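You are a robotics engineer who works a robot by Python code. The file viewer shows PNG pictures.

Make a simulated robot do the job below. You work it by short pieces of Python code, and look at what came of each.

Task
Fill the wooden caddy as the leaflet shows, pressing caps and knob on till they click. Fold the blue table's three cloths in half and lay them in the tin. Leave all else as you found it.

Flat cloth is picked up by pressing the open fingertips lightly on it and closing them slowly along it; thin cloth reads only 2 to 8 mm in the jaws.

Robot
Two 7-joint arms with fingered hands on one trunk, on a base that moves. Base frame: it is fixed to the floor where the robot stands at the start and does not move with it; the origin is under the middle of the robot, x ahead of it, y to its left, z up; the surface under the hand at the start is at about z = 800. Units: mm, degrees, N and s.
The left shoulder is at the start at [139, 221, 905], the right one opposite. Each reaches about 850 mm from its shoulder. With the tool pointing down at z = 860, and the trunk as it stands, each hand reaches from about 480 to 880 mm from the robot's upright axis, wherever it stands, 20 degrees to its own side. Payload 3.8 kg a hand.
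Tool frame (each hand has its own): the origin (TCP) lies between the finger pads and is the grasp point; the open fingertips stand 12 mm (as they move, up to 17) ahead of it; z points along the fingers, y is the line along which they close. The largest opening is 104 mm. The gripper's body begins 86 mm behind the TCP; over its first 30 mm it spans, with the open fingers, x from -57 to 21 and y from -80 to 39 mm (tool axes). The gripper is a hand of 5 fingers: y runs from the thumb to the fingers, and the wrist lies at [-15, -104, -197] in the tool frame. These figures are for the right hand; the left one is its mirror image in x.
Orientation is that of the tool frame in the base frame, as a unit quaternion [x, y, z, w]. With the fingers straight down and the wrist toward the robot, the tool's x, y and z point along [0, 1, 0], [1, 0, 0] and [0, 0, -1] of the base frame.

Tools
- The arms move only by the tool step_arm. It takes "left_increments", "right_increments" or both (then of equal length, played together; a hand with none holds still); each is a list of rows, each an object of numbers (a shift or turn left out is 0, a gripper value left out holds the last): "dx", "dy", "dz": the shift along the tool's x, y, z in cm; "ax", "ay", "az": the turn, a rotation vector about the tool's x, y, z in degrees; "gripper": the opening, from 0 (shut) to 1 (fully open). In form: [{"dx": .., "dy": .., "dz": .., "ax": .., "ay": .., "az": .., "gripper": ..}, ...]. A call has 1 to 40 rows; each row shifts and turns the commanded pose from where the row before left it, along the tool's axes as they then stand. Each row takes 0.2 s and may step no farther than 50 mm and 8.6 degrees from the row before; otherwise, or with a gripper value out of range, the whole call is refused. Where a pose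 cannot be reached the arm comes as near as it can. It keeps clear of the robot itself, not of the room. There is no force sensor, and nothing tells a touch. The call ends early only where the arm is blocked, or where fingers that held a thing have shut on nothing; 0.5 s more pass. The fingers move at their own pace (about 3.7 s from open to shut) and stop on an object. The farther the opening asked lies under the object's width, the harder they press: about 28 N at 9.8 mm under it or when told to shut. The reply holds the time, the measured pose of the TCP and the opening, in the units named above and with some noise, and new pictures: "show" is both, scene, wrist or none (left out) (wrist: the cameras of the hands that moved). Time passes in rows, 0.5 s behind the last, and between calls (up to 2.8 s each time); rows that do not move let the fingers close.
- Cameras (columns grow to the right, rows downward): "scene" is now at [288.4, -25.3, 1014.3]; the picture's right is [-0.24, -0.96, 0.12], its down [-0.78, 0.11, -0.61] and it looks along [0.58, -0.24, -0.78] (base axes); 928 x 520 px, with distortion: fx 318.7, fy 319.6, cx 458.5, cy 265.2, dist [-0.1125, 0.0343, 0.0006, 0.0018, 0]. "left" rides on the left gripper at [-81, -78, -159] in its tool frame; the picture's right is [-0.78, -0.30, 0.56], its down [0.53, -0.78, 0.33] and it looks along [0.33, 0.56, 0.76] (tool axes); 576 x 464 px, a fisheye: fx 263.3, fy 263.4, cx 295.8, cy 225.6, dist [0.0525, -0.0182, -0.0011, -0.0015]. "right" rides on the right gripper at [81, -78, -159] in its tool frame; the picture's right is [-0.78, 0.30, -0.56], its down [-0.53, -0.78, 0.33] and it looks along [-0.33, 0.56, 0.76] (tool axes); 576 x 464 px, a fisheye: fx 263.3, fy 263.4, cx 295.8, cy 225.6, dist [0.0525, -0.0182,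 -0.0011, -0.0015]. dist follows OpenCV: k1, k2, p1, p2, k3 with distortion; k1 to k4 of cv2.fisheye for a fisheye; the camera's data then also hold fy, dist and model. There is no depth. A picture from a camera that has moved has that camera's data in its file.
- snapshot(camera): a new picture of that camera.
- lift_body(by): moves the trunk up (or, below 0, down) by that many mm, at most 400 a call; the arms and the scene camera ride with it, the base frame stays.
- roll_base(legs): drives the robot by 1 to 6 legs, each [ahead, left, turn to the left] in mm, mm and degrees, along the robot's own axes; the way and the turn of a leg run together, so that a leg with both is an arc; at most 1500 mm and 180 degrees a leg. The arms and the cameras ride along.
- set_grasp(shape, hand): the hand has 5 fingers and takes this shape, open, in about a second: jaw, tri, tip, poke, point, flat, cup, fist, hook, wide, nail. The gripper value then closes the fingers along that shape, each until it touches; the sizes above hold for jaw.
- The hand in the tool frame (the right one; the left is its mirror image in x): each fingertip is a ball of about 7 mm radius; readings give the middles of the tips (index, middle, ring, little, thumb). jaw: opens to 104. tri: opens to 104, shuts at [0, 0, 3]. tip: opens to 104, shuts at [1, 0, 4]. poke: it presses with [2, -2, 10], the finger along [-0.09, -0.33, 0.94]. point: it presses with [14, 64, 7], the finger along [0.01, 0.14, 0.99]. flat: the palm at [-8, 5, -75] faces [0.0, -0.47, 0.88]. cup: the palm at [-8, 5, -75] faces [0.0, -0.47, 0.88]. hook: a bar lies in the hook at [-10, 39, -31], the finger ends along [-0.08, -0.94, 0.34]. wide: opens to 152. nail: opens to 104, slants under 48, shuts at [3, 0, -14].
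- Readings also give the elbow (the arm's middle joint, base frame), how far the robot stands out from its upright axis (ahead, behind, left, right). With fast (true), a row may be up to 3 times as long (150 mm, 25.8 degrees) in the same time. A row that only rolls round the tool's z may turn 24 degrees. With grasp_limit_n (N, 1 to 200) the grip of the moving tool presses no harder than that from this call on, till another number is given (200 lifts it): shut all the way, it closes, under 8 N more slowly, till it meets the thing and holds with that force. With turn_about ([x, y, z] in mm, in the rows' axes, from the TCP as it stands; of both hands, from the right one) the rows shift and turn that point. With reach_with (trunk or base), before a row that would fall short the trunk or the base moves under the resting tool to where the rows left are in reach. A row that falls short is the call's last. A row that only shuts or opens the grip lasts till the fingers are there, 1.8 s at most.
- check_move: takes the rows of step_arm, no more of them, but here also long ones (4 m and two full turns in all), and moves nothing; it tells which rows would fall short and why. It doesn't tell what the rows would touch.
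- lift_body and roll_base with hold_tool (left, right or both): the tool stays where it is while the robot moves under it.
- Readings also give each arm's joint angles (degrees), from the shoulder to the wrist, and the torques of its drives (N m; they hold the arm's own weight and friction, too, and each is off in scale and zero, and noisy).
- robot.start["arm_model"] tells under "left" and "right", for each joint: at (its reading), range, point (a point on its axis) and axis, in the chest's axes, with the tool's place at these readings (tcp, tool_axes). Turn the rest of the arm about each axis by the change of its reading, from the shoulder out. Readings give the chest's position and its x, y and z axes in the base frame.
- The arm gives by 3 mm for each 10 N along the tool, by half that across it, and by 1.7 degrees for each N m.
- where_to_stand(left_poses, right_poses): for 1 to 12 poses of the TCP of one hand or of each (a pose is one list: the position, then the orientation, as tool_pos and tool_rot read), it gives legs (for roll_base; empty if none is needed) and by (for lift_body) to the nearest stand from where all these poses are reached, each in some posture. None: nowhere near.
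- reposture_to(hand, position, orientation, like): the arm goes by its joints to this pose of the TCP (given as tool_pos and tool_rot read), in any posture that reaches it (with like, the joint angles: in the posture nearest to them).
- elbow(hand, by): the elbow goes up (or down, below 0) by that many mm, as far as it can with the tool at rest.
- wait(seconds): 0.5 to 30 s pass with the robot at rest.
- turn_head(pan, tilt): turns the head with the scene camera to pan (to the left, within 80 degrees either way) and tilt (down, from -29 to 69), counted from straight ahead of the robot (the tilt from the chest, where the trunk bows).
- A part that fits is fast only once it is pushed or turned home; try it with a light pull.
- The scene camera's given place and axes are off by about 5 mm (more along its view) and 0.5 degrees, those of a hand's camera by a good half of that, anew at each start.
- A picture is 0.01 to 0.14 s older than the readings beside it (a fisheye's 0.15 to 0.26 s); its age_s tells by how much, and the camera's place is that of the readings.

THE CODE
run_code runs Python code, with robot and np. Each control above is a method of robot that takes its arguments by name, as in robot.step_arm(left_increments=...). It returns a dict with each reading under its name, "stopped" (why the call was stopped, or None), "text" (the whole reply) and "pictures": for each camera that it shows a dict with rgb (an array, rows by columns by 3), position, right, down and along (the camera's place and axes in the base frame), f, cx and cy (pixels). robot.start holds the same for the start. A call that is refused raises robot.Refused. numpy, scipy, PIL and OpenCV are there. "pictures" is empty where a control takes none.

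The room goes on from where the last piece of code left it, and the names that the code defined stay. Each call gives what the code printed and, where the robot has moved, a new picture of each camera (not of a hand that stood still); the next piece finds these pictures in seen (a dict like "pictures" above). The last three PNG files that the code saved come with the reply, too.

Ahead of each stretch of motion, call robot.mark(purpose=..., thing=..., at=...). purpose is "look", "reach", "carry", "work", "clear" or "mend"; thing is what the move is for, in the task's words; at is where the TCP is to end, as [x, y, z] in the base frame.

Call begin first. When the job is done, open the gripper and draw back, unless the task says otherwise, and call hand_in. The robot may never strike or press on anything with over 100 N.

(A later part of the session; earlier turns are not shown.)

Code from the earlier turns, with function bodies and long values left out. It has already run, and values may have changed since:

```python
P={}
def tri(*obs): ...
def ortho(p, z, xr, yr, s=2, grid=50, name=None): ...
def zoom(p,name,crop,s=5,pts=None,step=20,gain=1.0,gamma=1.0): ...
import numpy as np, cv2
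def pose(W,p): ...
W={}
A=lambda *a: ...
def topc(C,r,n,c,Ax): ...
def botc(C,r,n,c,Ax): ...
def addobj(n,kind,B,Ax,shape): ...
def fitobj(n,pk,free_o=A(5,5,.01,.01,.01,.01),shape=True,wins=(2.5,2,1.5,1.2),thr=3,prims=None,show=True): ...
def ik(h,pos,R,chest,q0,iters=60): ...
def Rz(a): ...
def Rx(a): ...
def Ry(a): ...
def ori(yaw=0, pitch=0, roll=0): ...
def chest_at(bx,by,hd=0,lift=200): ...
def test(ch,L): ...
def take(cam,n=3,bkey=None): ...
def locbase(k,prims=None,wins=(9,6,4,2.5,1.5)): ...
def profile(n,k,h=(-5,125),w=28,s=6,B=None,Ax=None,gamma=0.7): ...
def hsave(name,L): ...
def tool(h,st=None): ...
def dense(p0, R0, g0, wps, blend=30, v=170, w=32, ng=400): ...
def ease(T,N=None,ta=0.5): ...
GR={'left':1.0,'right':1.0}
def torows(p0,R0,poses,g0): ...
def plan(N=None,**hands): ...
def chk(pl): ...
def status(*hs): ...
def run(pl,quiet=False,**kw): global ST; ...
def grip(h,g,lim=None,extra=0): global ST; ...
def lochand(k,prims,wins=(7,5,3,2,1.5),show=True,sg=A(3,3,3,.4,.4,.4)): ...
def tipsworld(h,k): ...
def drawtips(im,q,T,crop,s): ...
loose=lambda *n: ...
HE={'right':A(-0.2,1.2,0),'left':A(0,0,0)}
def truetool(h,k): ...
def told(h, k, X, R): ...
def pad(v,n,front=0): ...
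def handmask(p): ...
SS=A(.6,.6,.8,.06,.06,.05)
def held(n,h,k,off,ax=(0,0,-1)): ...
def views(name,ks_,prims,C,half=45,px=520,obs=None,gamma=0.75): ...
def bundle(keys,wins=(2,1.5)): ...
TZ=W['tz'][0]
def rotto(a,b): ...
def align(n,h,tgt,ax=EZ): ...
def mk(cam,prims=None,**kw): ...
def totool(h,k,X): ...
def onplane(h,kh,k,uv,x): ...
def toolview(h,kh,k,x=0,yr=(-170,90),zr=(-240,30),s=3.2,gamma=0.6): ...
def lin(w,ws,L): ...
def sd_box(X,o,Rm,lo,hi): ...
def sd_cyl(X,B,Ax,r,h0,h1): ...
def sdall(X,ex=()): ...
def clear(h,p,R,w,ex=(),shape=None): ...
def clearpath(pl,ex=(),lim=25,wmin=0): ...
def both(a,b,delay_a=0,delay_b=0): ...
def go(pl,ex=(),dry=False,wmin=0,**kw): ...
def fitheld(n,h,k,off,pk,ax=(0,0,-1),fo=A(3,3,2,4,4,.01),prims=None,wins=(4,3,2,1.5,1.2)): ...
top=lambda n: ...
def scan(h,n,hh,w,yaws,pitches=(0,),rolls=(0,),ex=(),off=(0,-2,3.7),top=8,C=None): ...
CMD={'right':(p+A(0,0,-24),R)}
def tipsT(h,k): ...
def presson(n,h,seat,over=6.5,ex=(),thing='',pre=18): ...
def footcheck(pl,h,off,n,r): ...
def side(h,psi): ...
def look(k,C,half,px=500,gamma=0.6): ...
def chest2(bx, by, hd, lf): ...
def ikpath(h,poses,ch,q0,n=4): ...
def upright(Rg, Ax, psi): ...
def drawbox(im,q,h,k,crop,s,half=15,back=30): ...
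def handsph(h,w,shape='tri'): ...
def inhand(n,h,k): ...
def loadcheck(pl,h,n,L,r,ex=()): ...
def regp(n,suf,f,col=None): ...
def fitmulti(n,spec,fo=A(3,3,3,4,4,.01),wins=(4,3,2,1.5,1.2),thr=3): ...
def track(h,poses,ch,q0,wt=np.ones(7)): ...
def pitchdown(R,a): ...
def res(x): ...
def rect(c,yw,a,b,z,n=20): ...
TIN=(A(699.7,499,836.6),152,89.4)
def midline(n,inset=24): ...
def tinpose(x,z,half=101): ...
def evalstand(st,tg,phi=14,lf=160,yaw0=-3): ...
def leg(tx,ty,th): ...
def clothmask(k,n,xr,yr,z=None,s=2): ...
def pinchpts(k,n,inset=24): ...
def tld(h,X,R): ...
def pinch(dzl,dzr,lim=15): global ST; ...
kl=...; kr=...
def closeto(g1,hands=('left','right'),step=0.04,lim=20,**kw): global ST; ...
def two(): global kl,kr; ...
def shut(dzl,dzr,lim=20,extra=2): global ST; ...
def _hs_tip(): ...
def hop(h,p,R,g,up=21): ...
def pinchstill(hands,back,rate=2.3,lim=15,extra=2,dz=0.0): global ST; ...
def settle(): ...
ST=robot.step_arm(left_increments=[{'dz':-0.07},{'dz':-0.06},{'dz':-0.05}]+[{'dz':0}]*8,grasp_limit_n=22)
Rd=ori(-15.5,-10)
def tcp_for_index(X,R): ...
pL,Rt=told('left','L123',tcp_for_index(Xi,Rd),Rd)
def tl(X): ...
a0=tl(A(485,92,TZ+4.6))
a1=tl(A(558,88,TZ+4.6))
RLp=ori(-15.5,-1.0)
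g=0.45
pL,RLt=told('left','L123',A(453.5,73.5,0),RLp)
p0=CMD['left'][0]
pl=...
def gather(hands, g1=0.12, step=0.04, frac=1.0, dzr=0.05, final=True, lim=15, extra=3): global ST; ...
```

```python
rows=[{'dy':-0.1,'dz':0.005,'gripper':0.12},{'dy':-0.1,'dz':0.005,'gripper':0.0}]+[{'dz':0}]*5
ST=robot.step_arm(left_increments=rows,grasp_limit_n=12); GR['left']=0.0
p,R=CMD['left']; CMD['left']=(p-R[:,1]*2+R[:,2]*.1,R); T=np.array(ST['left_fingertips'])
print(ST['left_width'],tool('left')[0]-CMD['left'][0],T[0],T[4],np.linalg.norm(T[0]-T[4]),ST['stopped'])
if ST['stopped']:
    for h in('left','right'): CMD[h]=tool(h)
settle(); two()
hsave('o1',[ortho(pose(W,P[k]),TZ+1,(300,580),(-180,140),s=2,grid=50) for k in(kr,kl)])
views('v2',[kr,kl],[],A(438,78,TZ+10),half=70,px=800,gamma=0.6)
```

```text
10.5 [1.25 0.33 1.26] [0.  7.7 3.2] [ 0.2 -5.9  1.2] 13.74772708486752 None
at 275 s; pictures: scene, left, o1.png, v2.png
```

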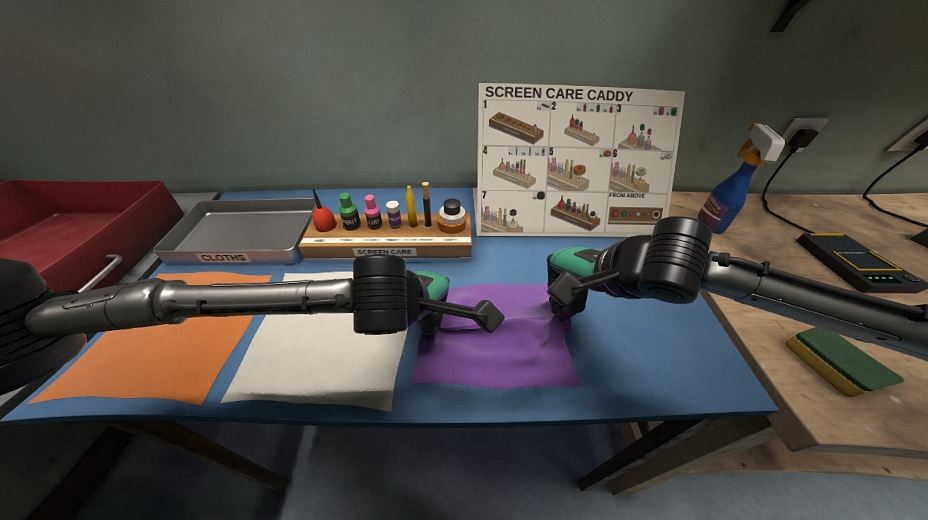

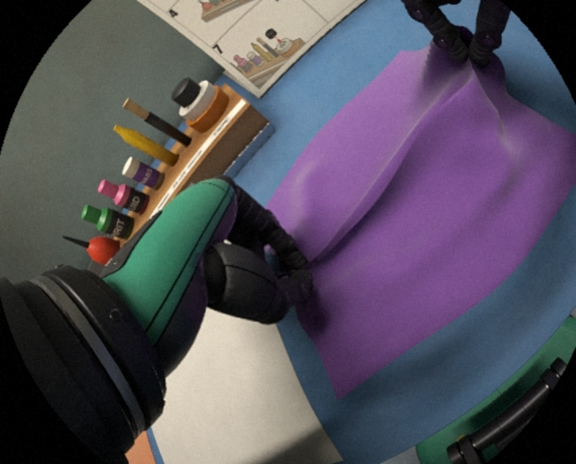

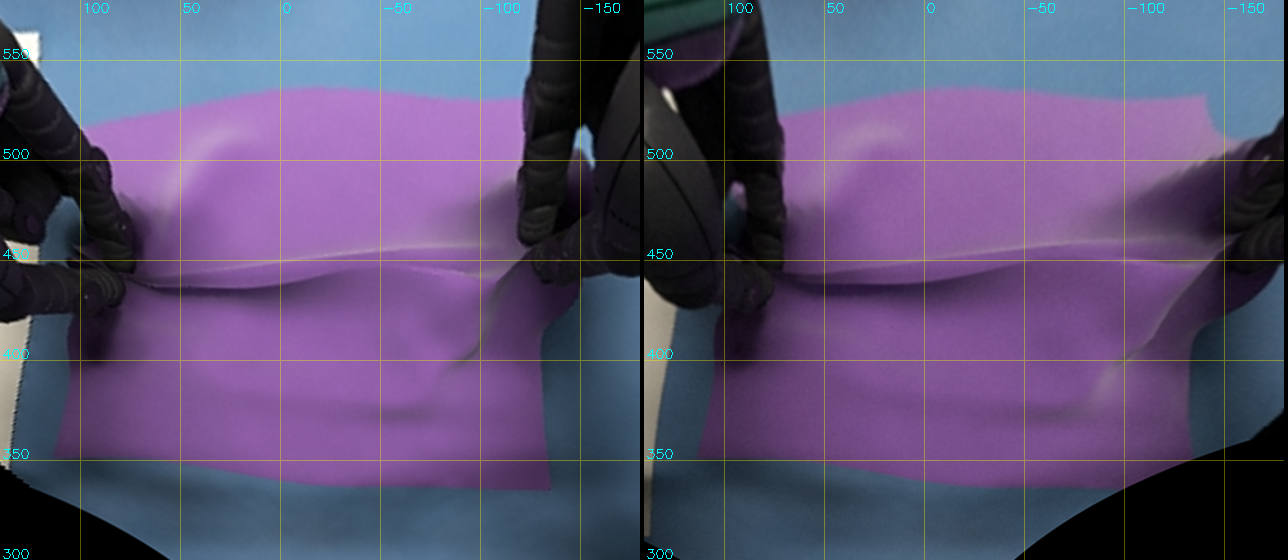

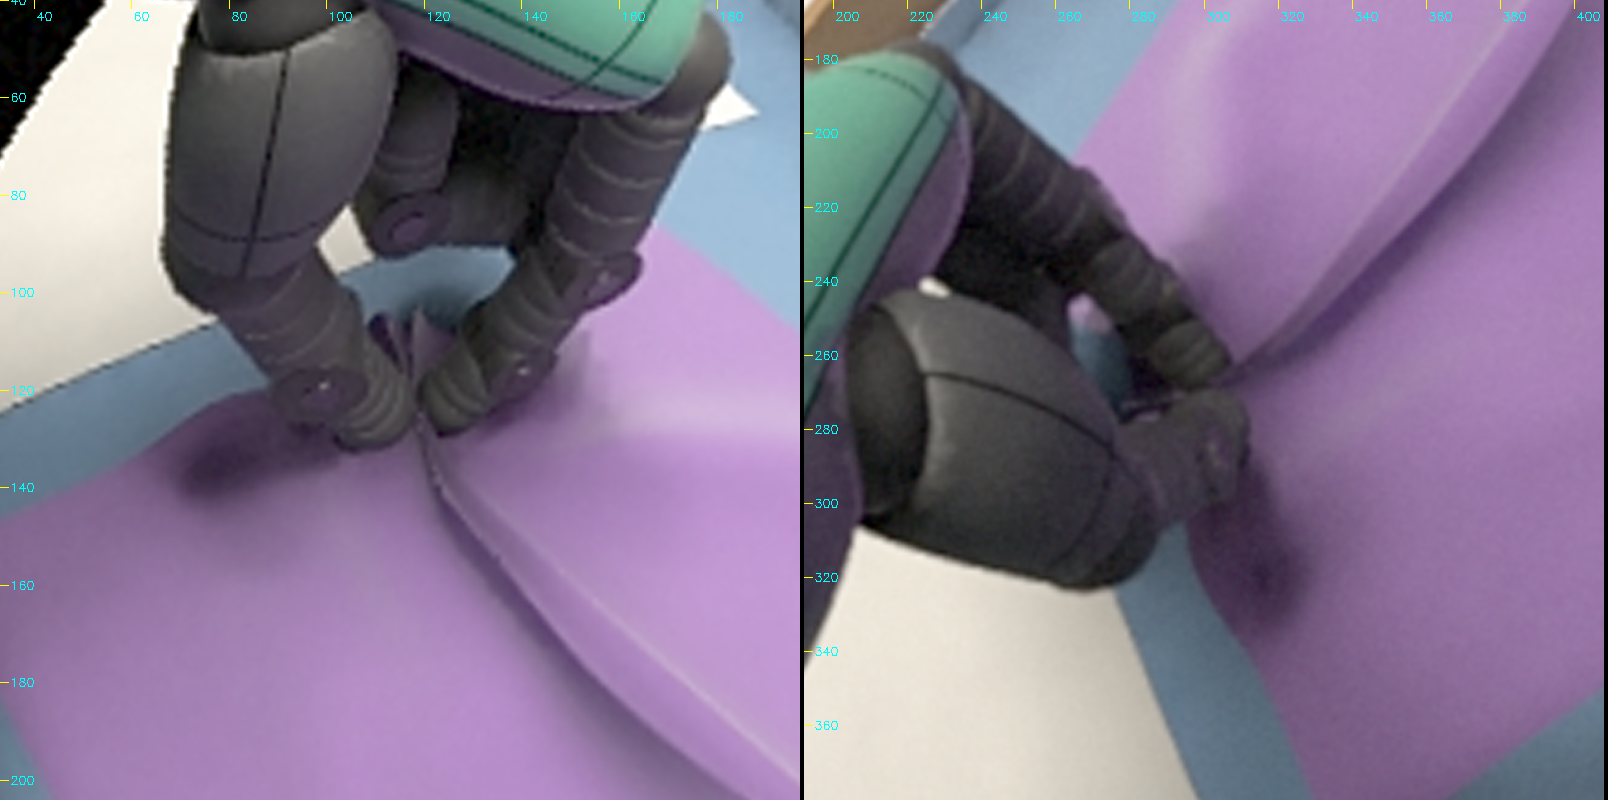

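```python
zt=945
pl=plan(**{h:dict(wps=[(A(CMD[h][0][0],CMD[h][0][1],zt),CMD[h][1])],v=70,start=CMD[h]) for h in('left','right')})
robot.mark(purpose="work", thing="purple cloth", at=pl['right'][1][-1][0].round().tolist())
go(pl,ex=('table',))
for h in('left','right'): CMD[h]=pl[h][1][-1][:2] if not ST['stopped'] else tool(h); T=np.array(ST[h+'_fingertips']); print(h,T[0],T[4],np.linalg.norm(T[0]-T[4]))
settle(); two(); ks=take('scene')
views('v1',[kl,kr],[],A(438,-20,TZ+80),half=170,px=800,gamma=0.7); views('v2',[ks],[],A(438,-20,TZ+80),half=170,px=1000,gamma=0.7)
```

```text
left 13 rows; near: {}
  right 13 rows; near: {}
  hand-hand (84, 12)
  left miss [-0.75 -0.07 -0.7 ] [-0.07  0.03  0.16]
  right miss [-0.1  0.1 -0.1] [-0.16 -0.02  0.  ]
  left [438.5  79.4 944.3] w 9.8 q [96.6, 40.7, -78.9, 127.4, 57.9, -87.9, 71.8] elb [310.1, 442.8, 1093.9]
  right [ 437.6 -113.6  944.9] w 0.0 q [81.5, 67.8, -62.3, 133.7, 64.5, -76.6, 47.6] elb [163.0, -421.9, 1074.0]
  t 277.5 stopped None chest [14.0, 66.6, 1113.0]
left [0.  7.7 3.2] [ 0.2 -5.9  1.2] 13.74772708486752
right [ 3.2 -1.9  2.1] [ -1.  -14.9   1.7] 13.66747965061591
at 278 s; pictures: scene, right, left, v1.png, v2.png
```

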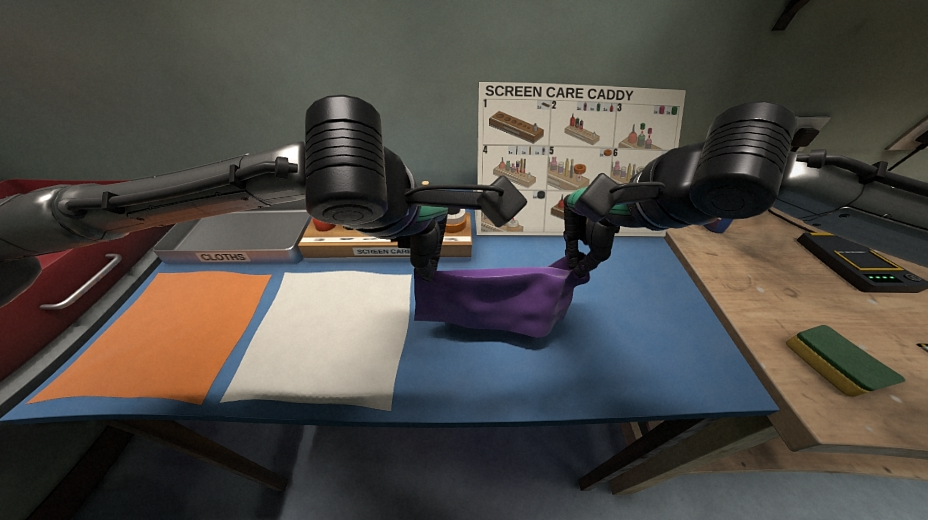

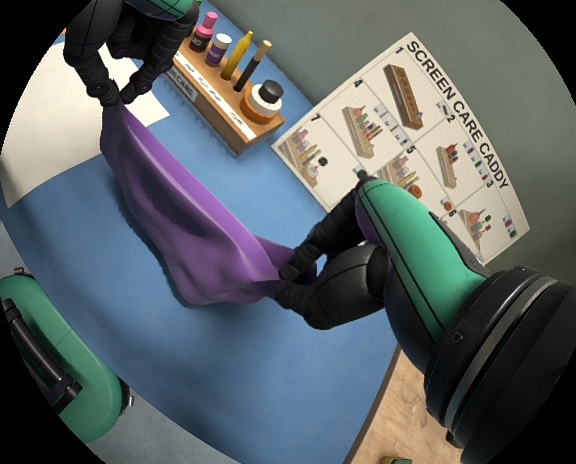

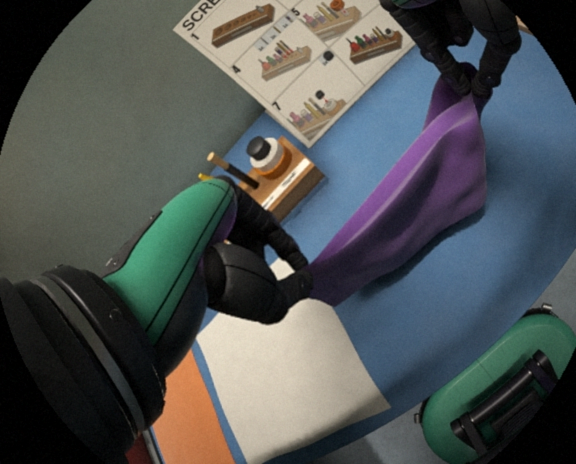

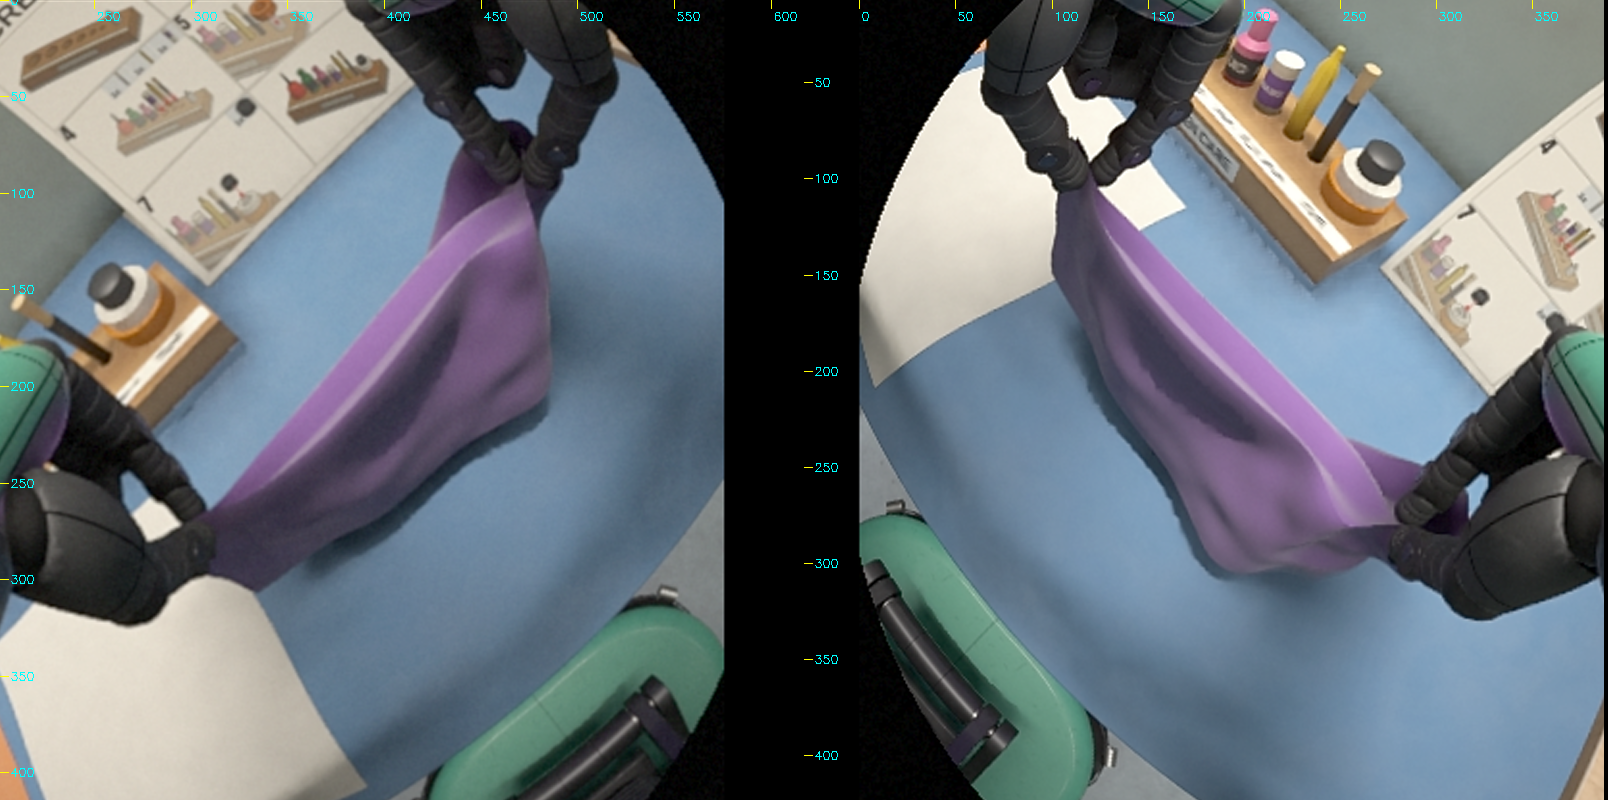

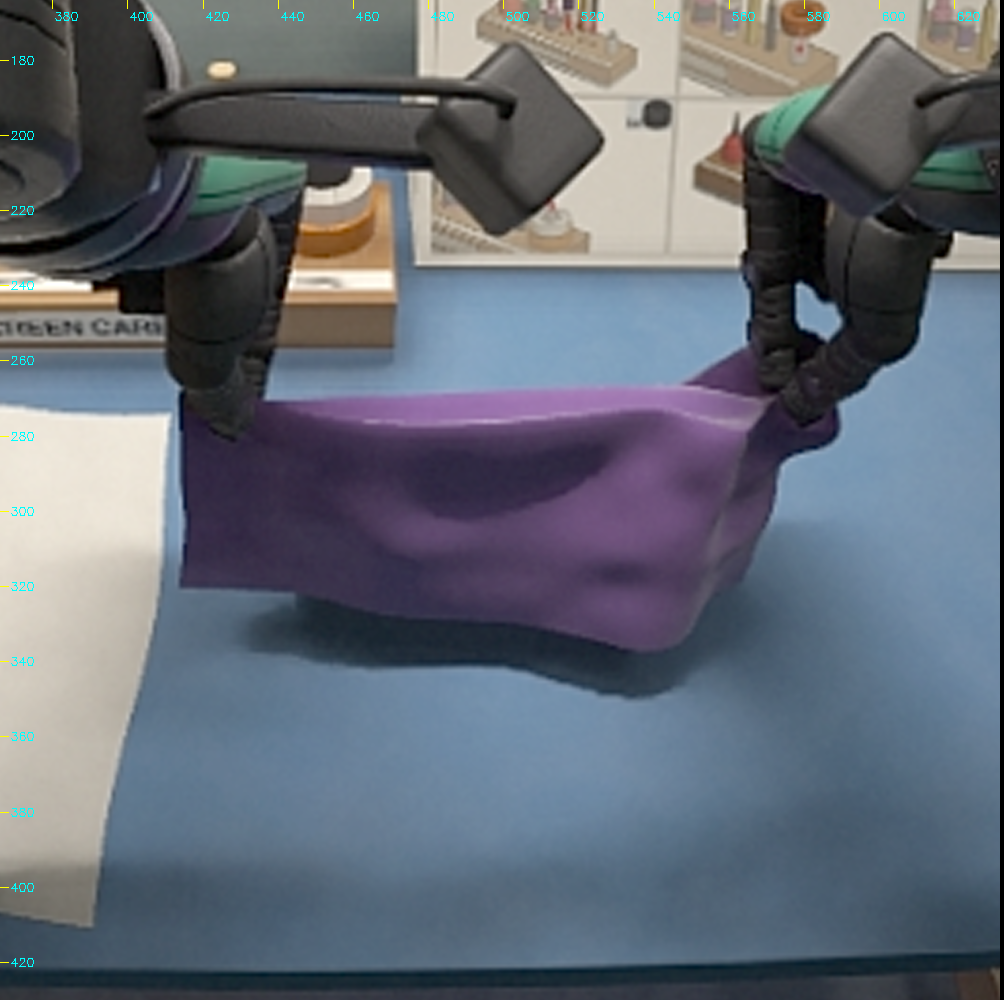

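```python
def tinp(u,v,z): 
    c=TIN[0]+Rz(-2.2)@A(u,v,0); c[2]=z; return c
robot.mark(purpose="carry", thing="purple cloth", at=tinp(35,-96,825).round().tolist())
lg=leg(15,378,-2.6); print(lg)
ST=robot.roll_base(legs=[lg]); status(); print(ST['robot x, y, heading'])
for h in('left','right'): CMD[h]=tool(h)
settle(); env=['cw','co','box','strip','leaf']
ks=mk('scene')
views('v2',[ks],[],A(462,290,TZ+80),half=170,px=1000,gamma=0.7)
```

```text
[9.7, 311.3, 0.0]
  left [461.3 390.1 944.4] w 9.8 q [96.6, 40.7, -78.9, 127.4, 57.9, -87.9, 71.8] elb [330.9, 754.9, 1094.0]
  right [461.8 197.3 944.8] w 0.0 q [81.5, 67.8, -62.3, 133.6, 64.6, -76.6, 47.5] elb [189.0, -111.1, 1074.1]
  t 280.7 stopped None chest [36.4, 374.7, 1113.2]
[12.2, 376.5, -2.1]
S175 e [-0.28  0.41  0.28  0.    0.02 -0.  ] {'S175': (411, 0.11)} sd [0.27 0.26 0.32 0.02 0.04 0.02]
at 282 s; pictures: scene, right, left, v2.png
```

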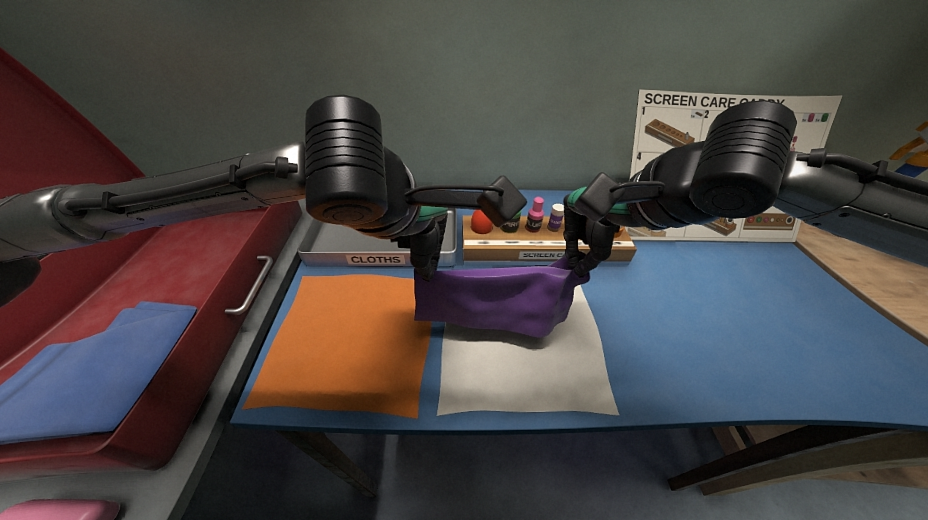

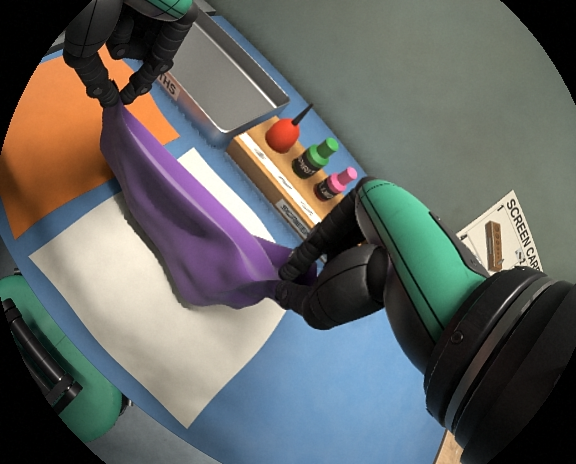

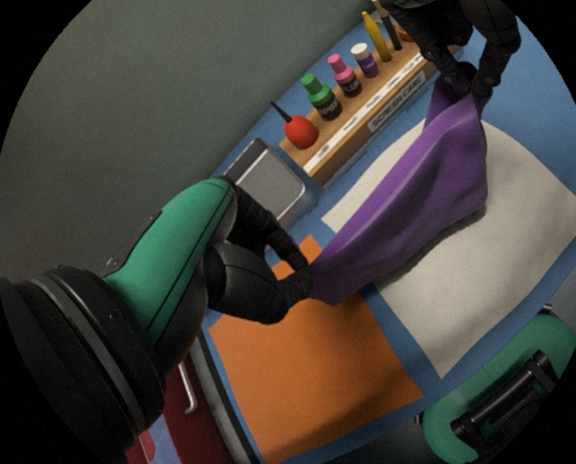

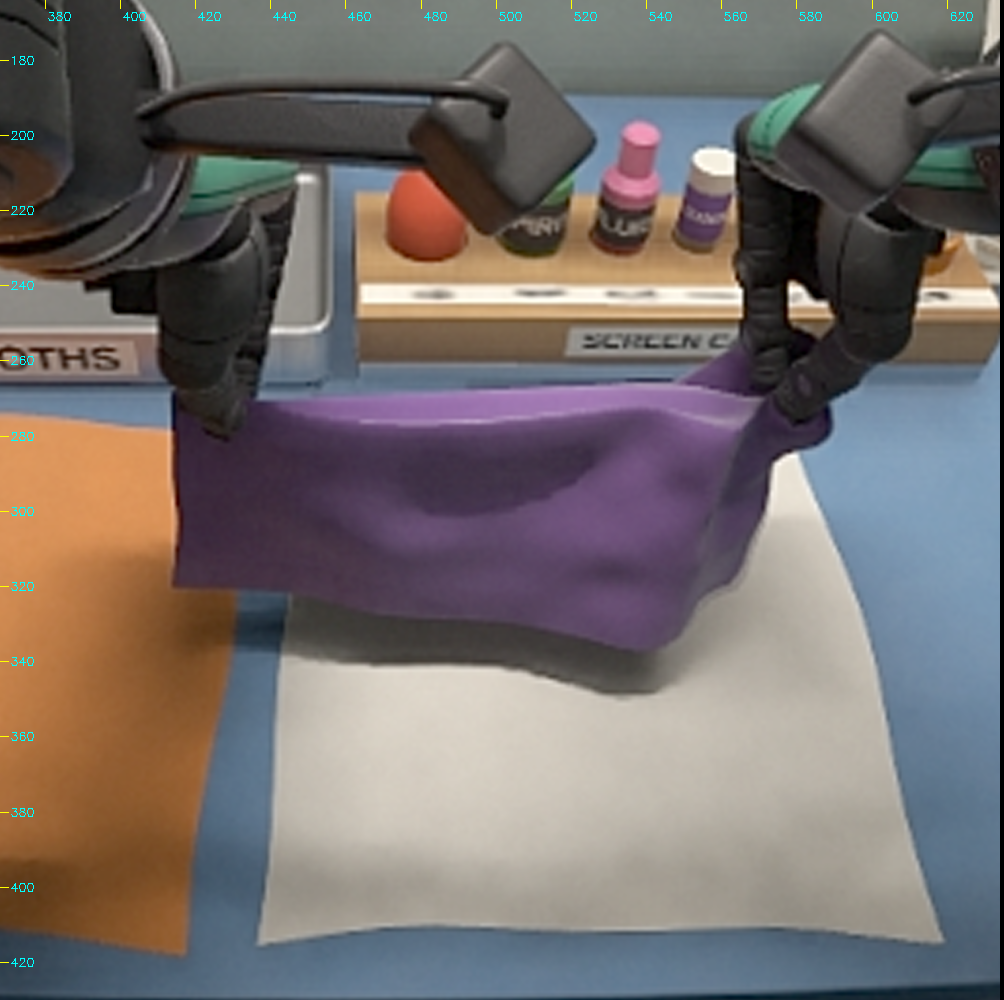

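```python
ERR={'left':A(-1.2,-0.5,0.6),'right':A(2,0.5,-0.2)}
def pinchoff(h):
    T=np.array(ST[h+'_fingertips']); return (T[0]+T[4])/2
PO={h:pinchoff(h) for h in('left','right')}; print(PO)
RH={h:CMD[h][1] for h in('left','right')}
def pw(h,X,R=None):
    R=RH[h] if R is None else R
    return tld(h,A(*X)-R@PO[h],R)
def pinchpos(h): 
    p,R=tool(h); return p+ERR[h]+R@(A(*HE[h])+PO[h])
print(pinchpos('left'),pinchpos('right'),np.linalg.norm(pinchpos('left')-pinchpos('right')))
D=np.linalg.norm(pinchpos('left')-pinchpos('right'))
def path2(L,v=150,blend=30,vc=1.0):
    # L: (uL,zL,uR,zR)
    wl=[];wr=[]
    for uL,zL,uR,zR in L:
        hw=np.sqrt(D*D-(uL-uR)**2-(zL-zR)**2)/2
        wl.append((pw('left',tinp(uL,vc+hw,zL)),RH['left'])); wr.append((pw('right',tinp(uR,vc-hw,zR)),RH['right']))
    return plan(left=dict(wps=wl,v=v,blend=blend,start=CMD['left']),right=dict(wps=wr,v=v,blend=blend,start=CMD['right']))
pl=path2([(-150,944,-150,944),(-80,925,-78,928),(-38,886,-30,890)],v=[150,90,70],blend=[45,20])
print([round(float(np.linalg.norm(a[0]-b[0])),1) for a,b in zip(pl['left'][1],pl['right'][1])])
robot.mark(purpose="carry", thing="purple cloth", at=tinp(35,-96,825).round().tolist())
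if go(pl):
    for h in('left','right'): CMD[h]=pl[h][1][-1][:2]
    settle(); two(); ks=take('scene')
    views('v1',[kl,kr],[],tinp(-60,0,850),half=170,px=800,gamma=0.7); views('v2',[ks],[],tinp(-60,0,850),half=170,px=1000,gamma=0.7)
```

```text
{'left': array([0.1, 0.9, 2.2]), 'right': array([ 1.1, -8.4,  1.9])}
[460.91 387.93 940.13] [458.38 196.29 941.79] 191.66400275441222
[192.6, 192.0, 191.2, 190.6, 190.0, 189.3, 188.7, 188.2, 188.9, 191.5, 192.7, 192.8, 192.8, 192.8, 192.8, 192.8, 192.8, 192.8, 192.8]
  left 19 rows; near: {}
  right 19 rows; near: {}
  hand-hand (78, 7)
  left miss [ 0.26  1.12 -0.87] [-0.39  0.13 -0.16]
  right miss [ 0.19  1.9  -0.21] [-0.07 -0.09  0.16]
  left [666.1 600.4 889.4] w 9.4 q [89.0, 53.4, -76.8, 87.4, 69.0, -59.7, 23.4] elb [287.0, 805.2, 1073.0]
  right [669.7 408.4 892.8] w 0.0 q [88.5, 9.2, -73.6, 67.3, 49.7, -69.4, 40.7] elb [354.0, 123.9, 1052.0]
  t 285.9 stopped None chest [36.5, 376.4, 1113.8]
at 287 s; pictures: scene, right, left, v1.png, v2.png
```

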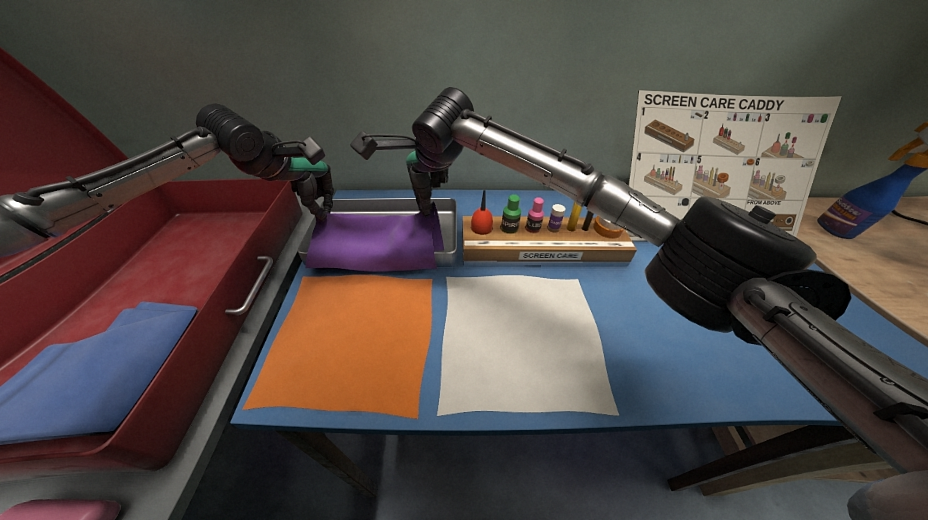

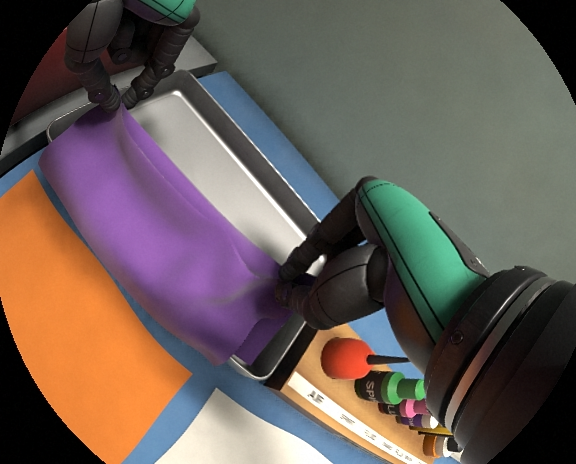

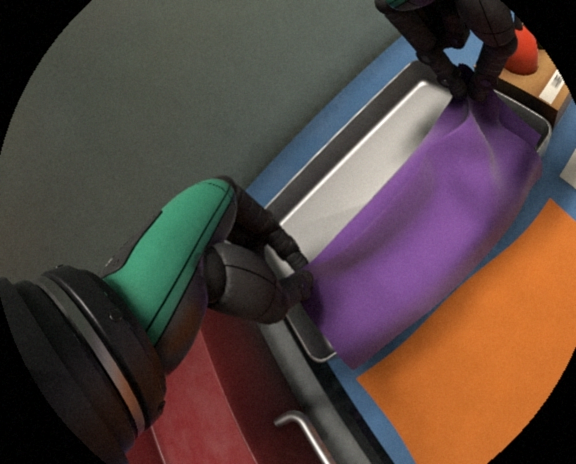

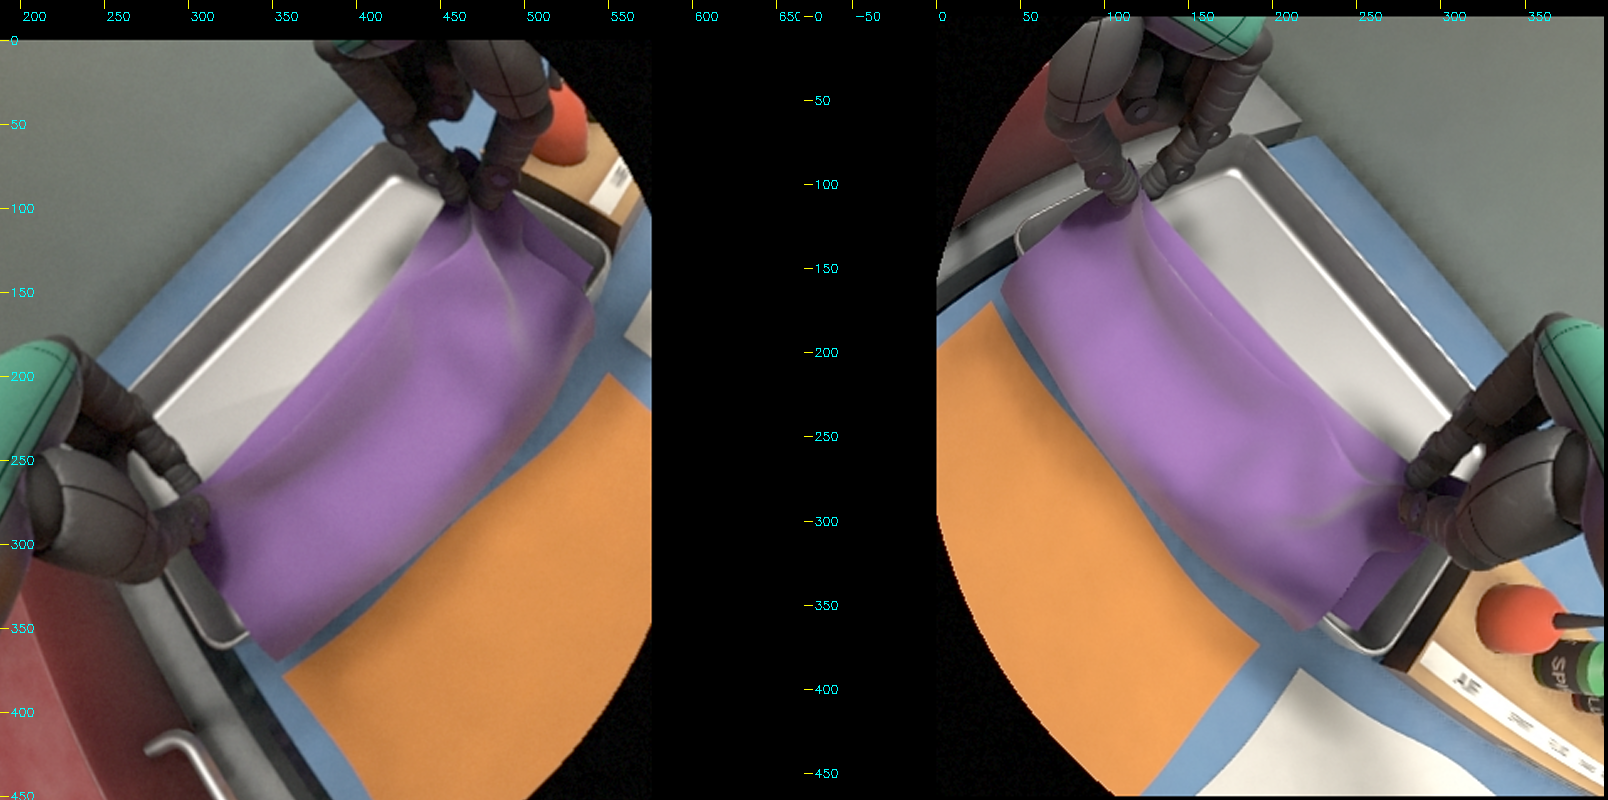

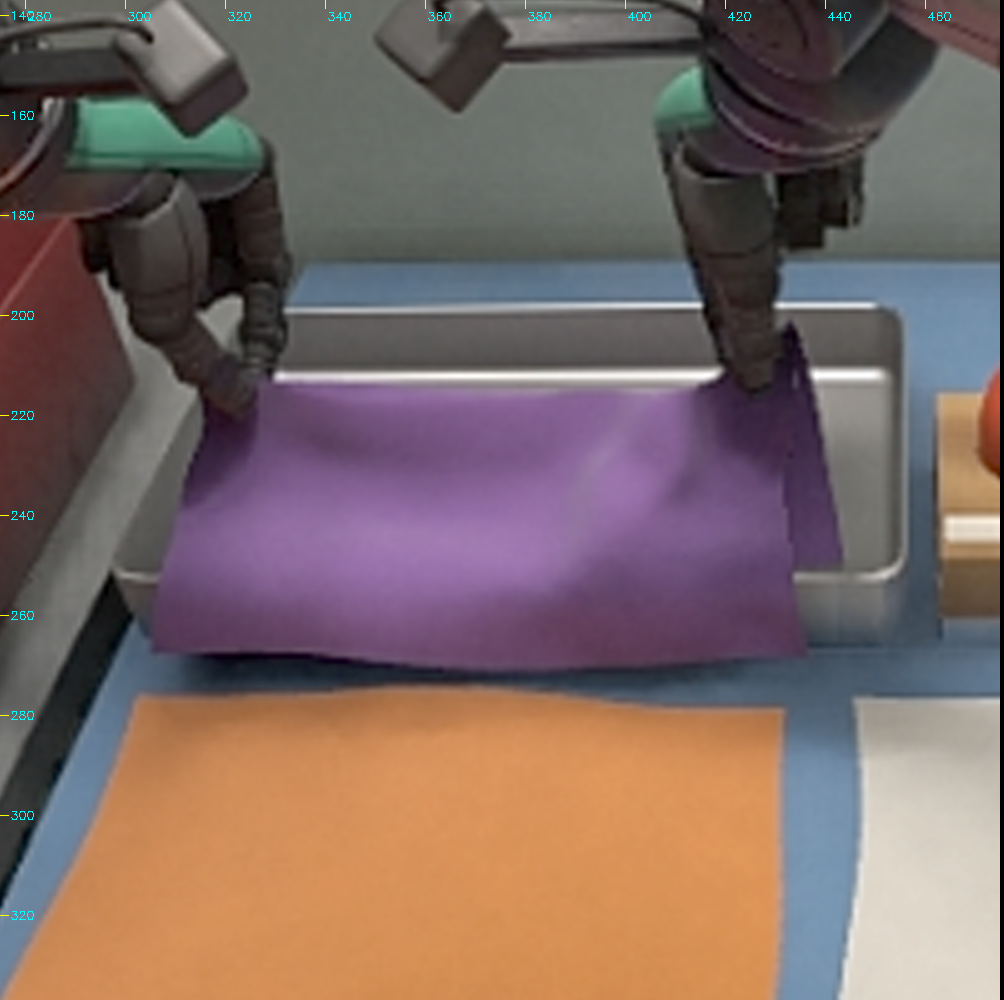

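```python
env=['cw','co','box','strip','leaf']
lochand(kr,['cw','co','box','strip']); lochand(kl,['cw','co','box','strip']); lochand(ks,env,sg=SS)
qr,ql,qs=[pose(W,P[k]) for k in(kr,kl,ks)]
zoom(qr,'z1',(190,240,340,390),s=6,gamma=0.7); zoom(ql,'z2',(430,50,576,200),s=6,gamma=0.7)
def tinf(X): return (np.array(X)-A(TIN[0][0],TIN[0][1],0))@Rz(-2.2)
print(tri((qr,(252.5,365)),(qs,(443.2,250))))
print(tri((qr,(222,365.5)),(qs,(436,268.3))))
print(tri((ql,(353,369)),(qs,(305.5,267.3))))
for h,k in(('left',kl),('right',kr)):
    p,R=truetool(h,k); print(h,p+R@PO[h],tinf(p+R@PO[h]),W['e_'+k])
```

```text
R176 e [ 1.29  1.21  0.28 -0.06 -0.03  0.  ] {'R176': (198, 0.13)} sd [0.24 0.22 0.38 0.11 0.17 0.04]
L177 e [ 0.42 -1.93  2.   -0.31 -0.18 -0.07] {'L177': (56, 0.1)} sd [0.47 0.78 0.84 0.28 0.26 0.07]
S178 e [-0.31  0.28  0.33  0.01  0.01  0.  ] {'S178': (482, 0.11)} sd [0.26 0.25 0.32 0.02 0.04 0.01]
(array([610.52, 371.88, 840.39]), [[-2.3, -0.4], [0.8, -0.7]])
(array([596.7 , 384.47, 808.08]), [[-4.5, -1.1], [1.9, -1.2]])
(array([596.74, 635.71, 817.1 ]), [[-0.0, 0.0], [0.0, 0.0]])
left [667.32 596.74 886.55] [-36.1   96.43 886.55] [ 0.42 -1.93  2.   -0.31 -0.18 -0.07]
right [665.57 408.08 890.26] [-30.61 -92.16 890.26] [ 1.29  1.21  0.28 -0.06 -0.03  0.  ]
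at 287 s; pictures: z1.png, z2.png
```

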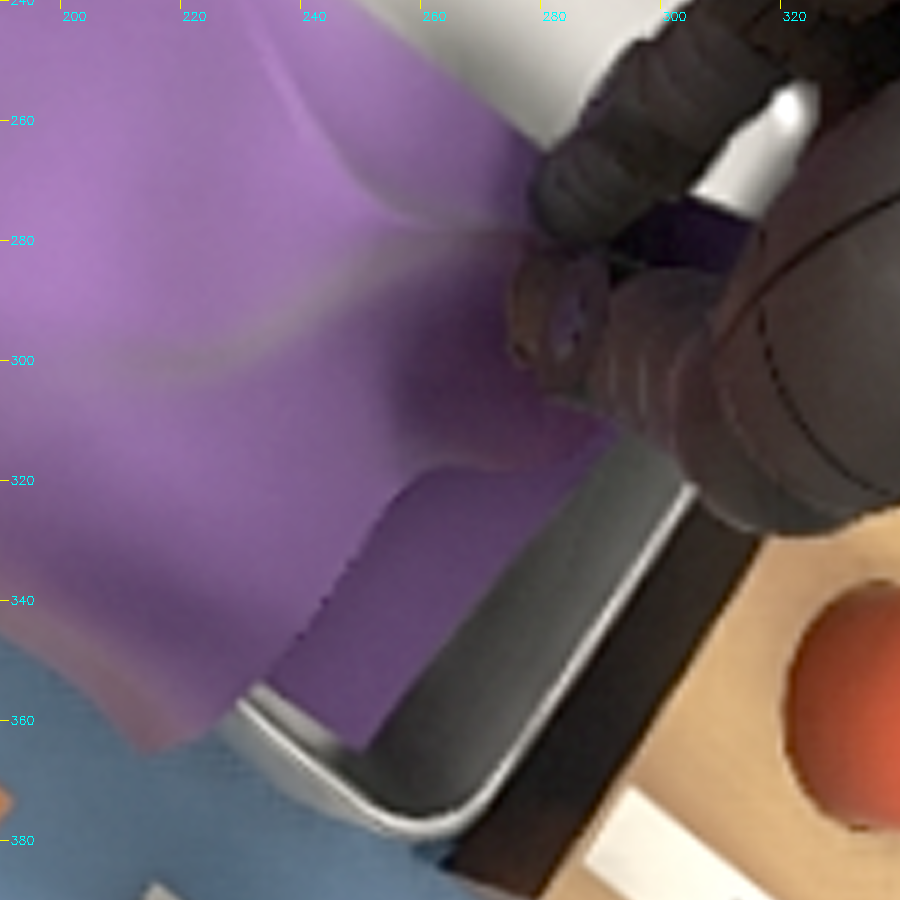

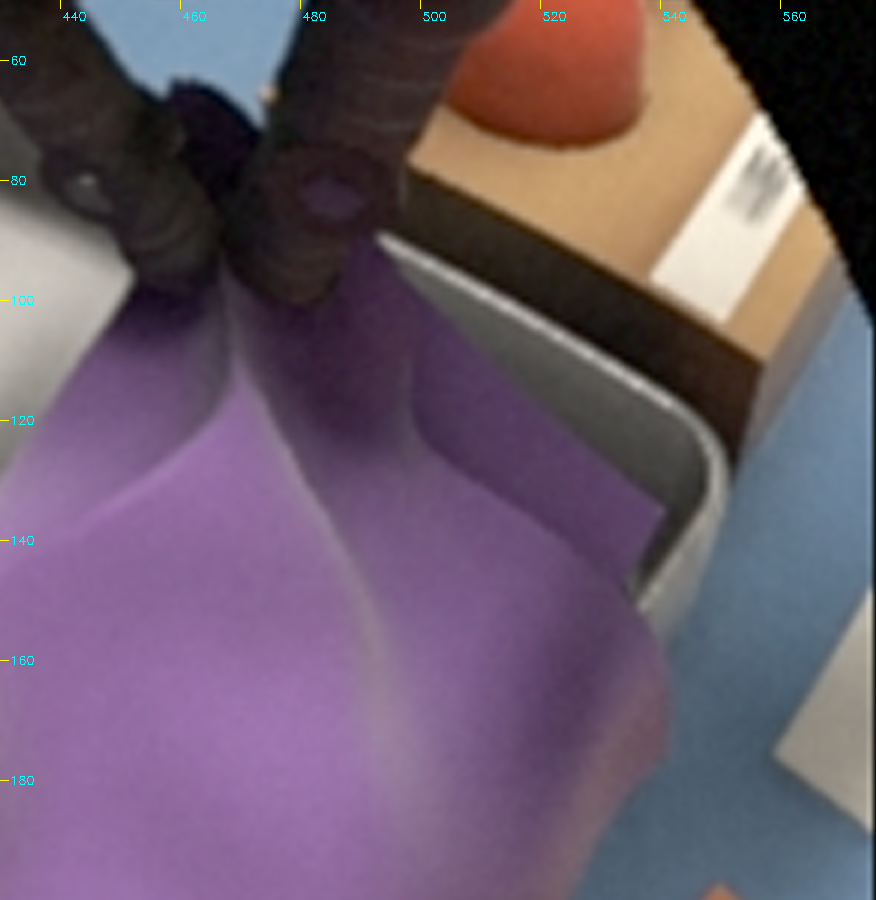

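```python
ERR={'left':A(0.4,-1.9,1.7),'right':A(1.3,1.2,0.2)}
pl=path2([(5,852,14,856),(30,820,41,821)],v=[70,50],blend=[20],vc=1)
robot.mark(purpose="carry", thing="purple cloth", at=pl['right'][1][-1][0].round().tolist())
if go(pl):
    for h in('left','right'): CMD[h]=pl[h][1][-1][:2]
    settle(); two(); ks=take('scene')
    views('v1',[kl,kr],[],tinp(-10,0,810),half=170,px=800,gamma=0.7); views('v2',[ks],[],tinp(-10,0,820),half=170,px=1000,gamma=0.7)
```

```text
left 11 rows; near: {'tin': (6.8, 'middle', 10), 'table': (13.2, 'middle', 10)}
  right 11 rows; near: {'tin': (7.3, 'middle', 10), 'table': (13.6, 'middle', 10)}
  hand-hand (83, 0)
  left miss [-0.18  0.88 -0.37] [-0.23  0.11 -0.16]
  right miss [-0.46  1.17 -0.31] [ 0.02 -0.16  0.  ]
  left [732.  598.9 822.8] w 9.4 q [85.1, 39.1, -77.1, 62.4, 70.6, -51.4, 12.0] elb [327.9, 748.1, 1046.2]
  right [740.7 404.3 823.3] w 0.0 q [90.1, -9.7, -80.3, 23.5, 62.8, -49.6, 21.0] elb [349.0, 221.0, 1058.3]
  t 289.7 stopped None chest [36.7, 376.3, 1113.3]
at 291 s; pictures: scene, right, left, v1.png, v2.png
```

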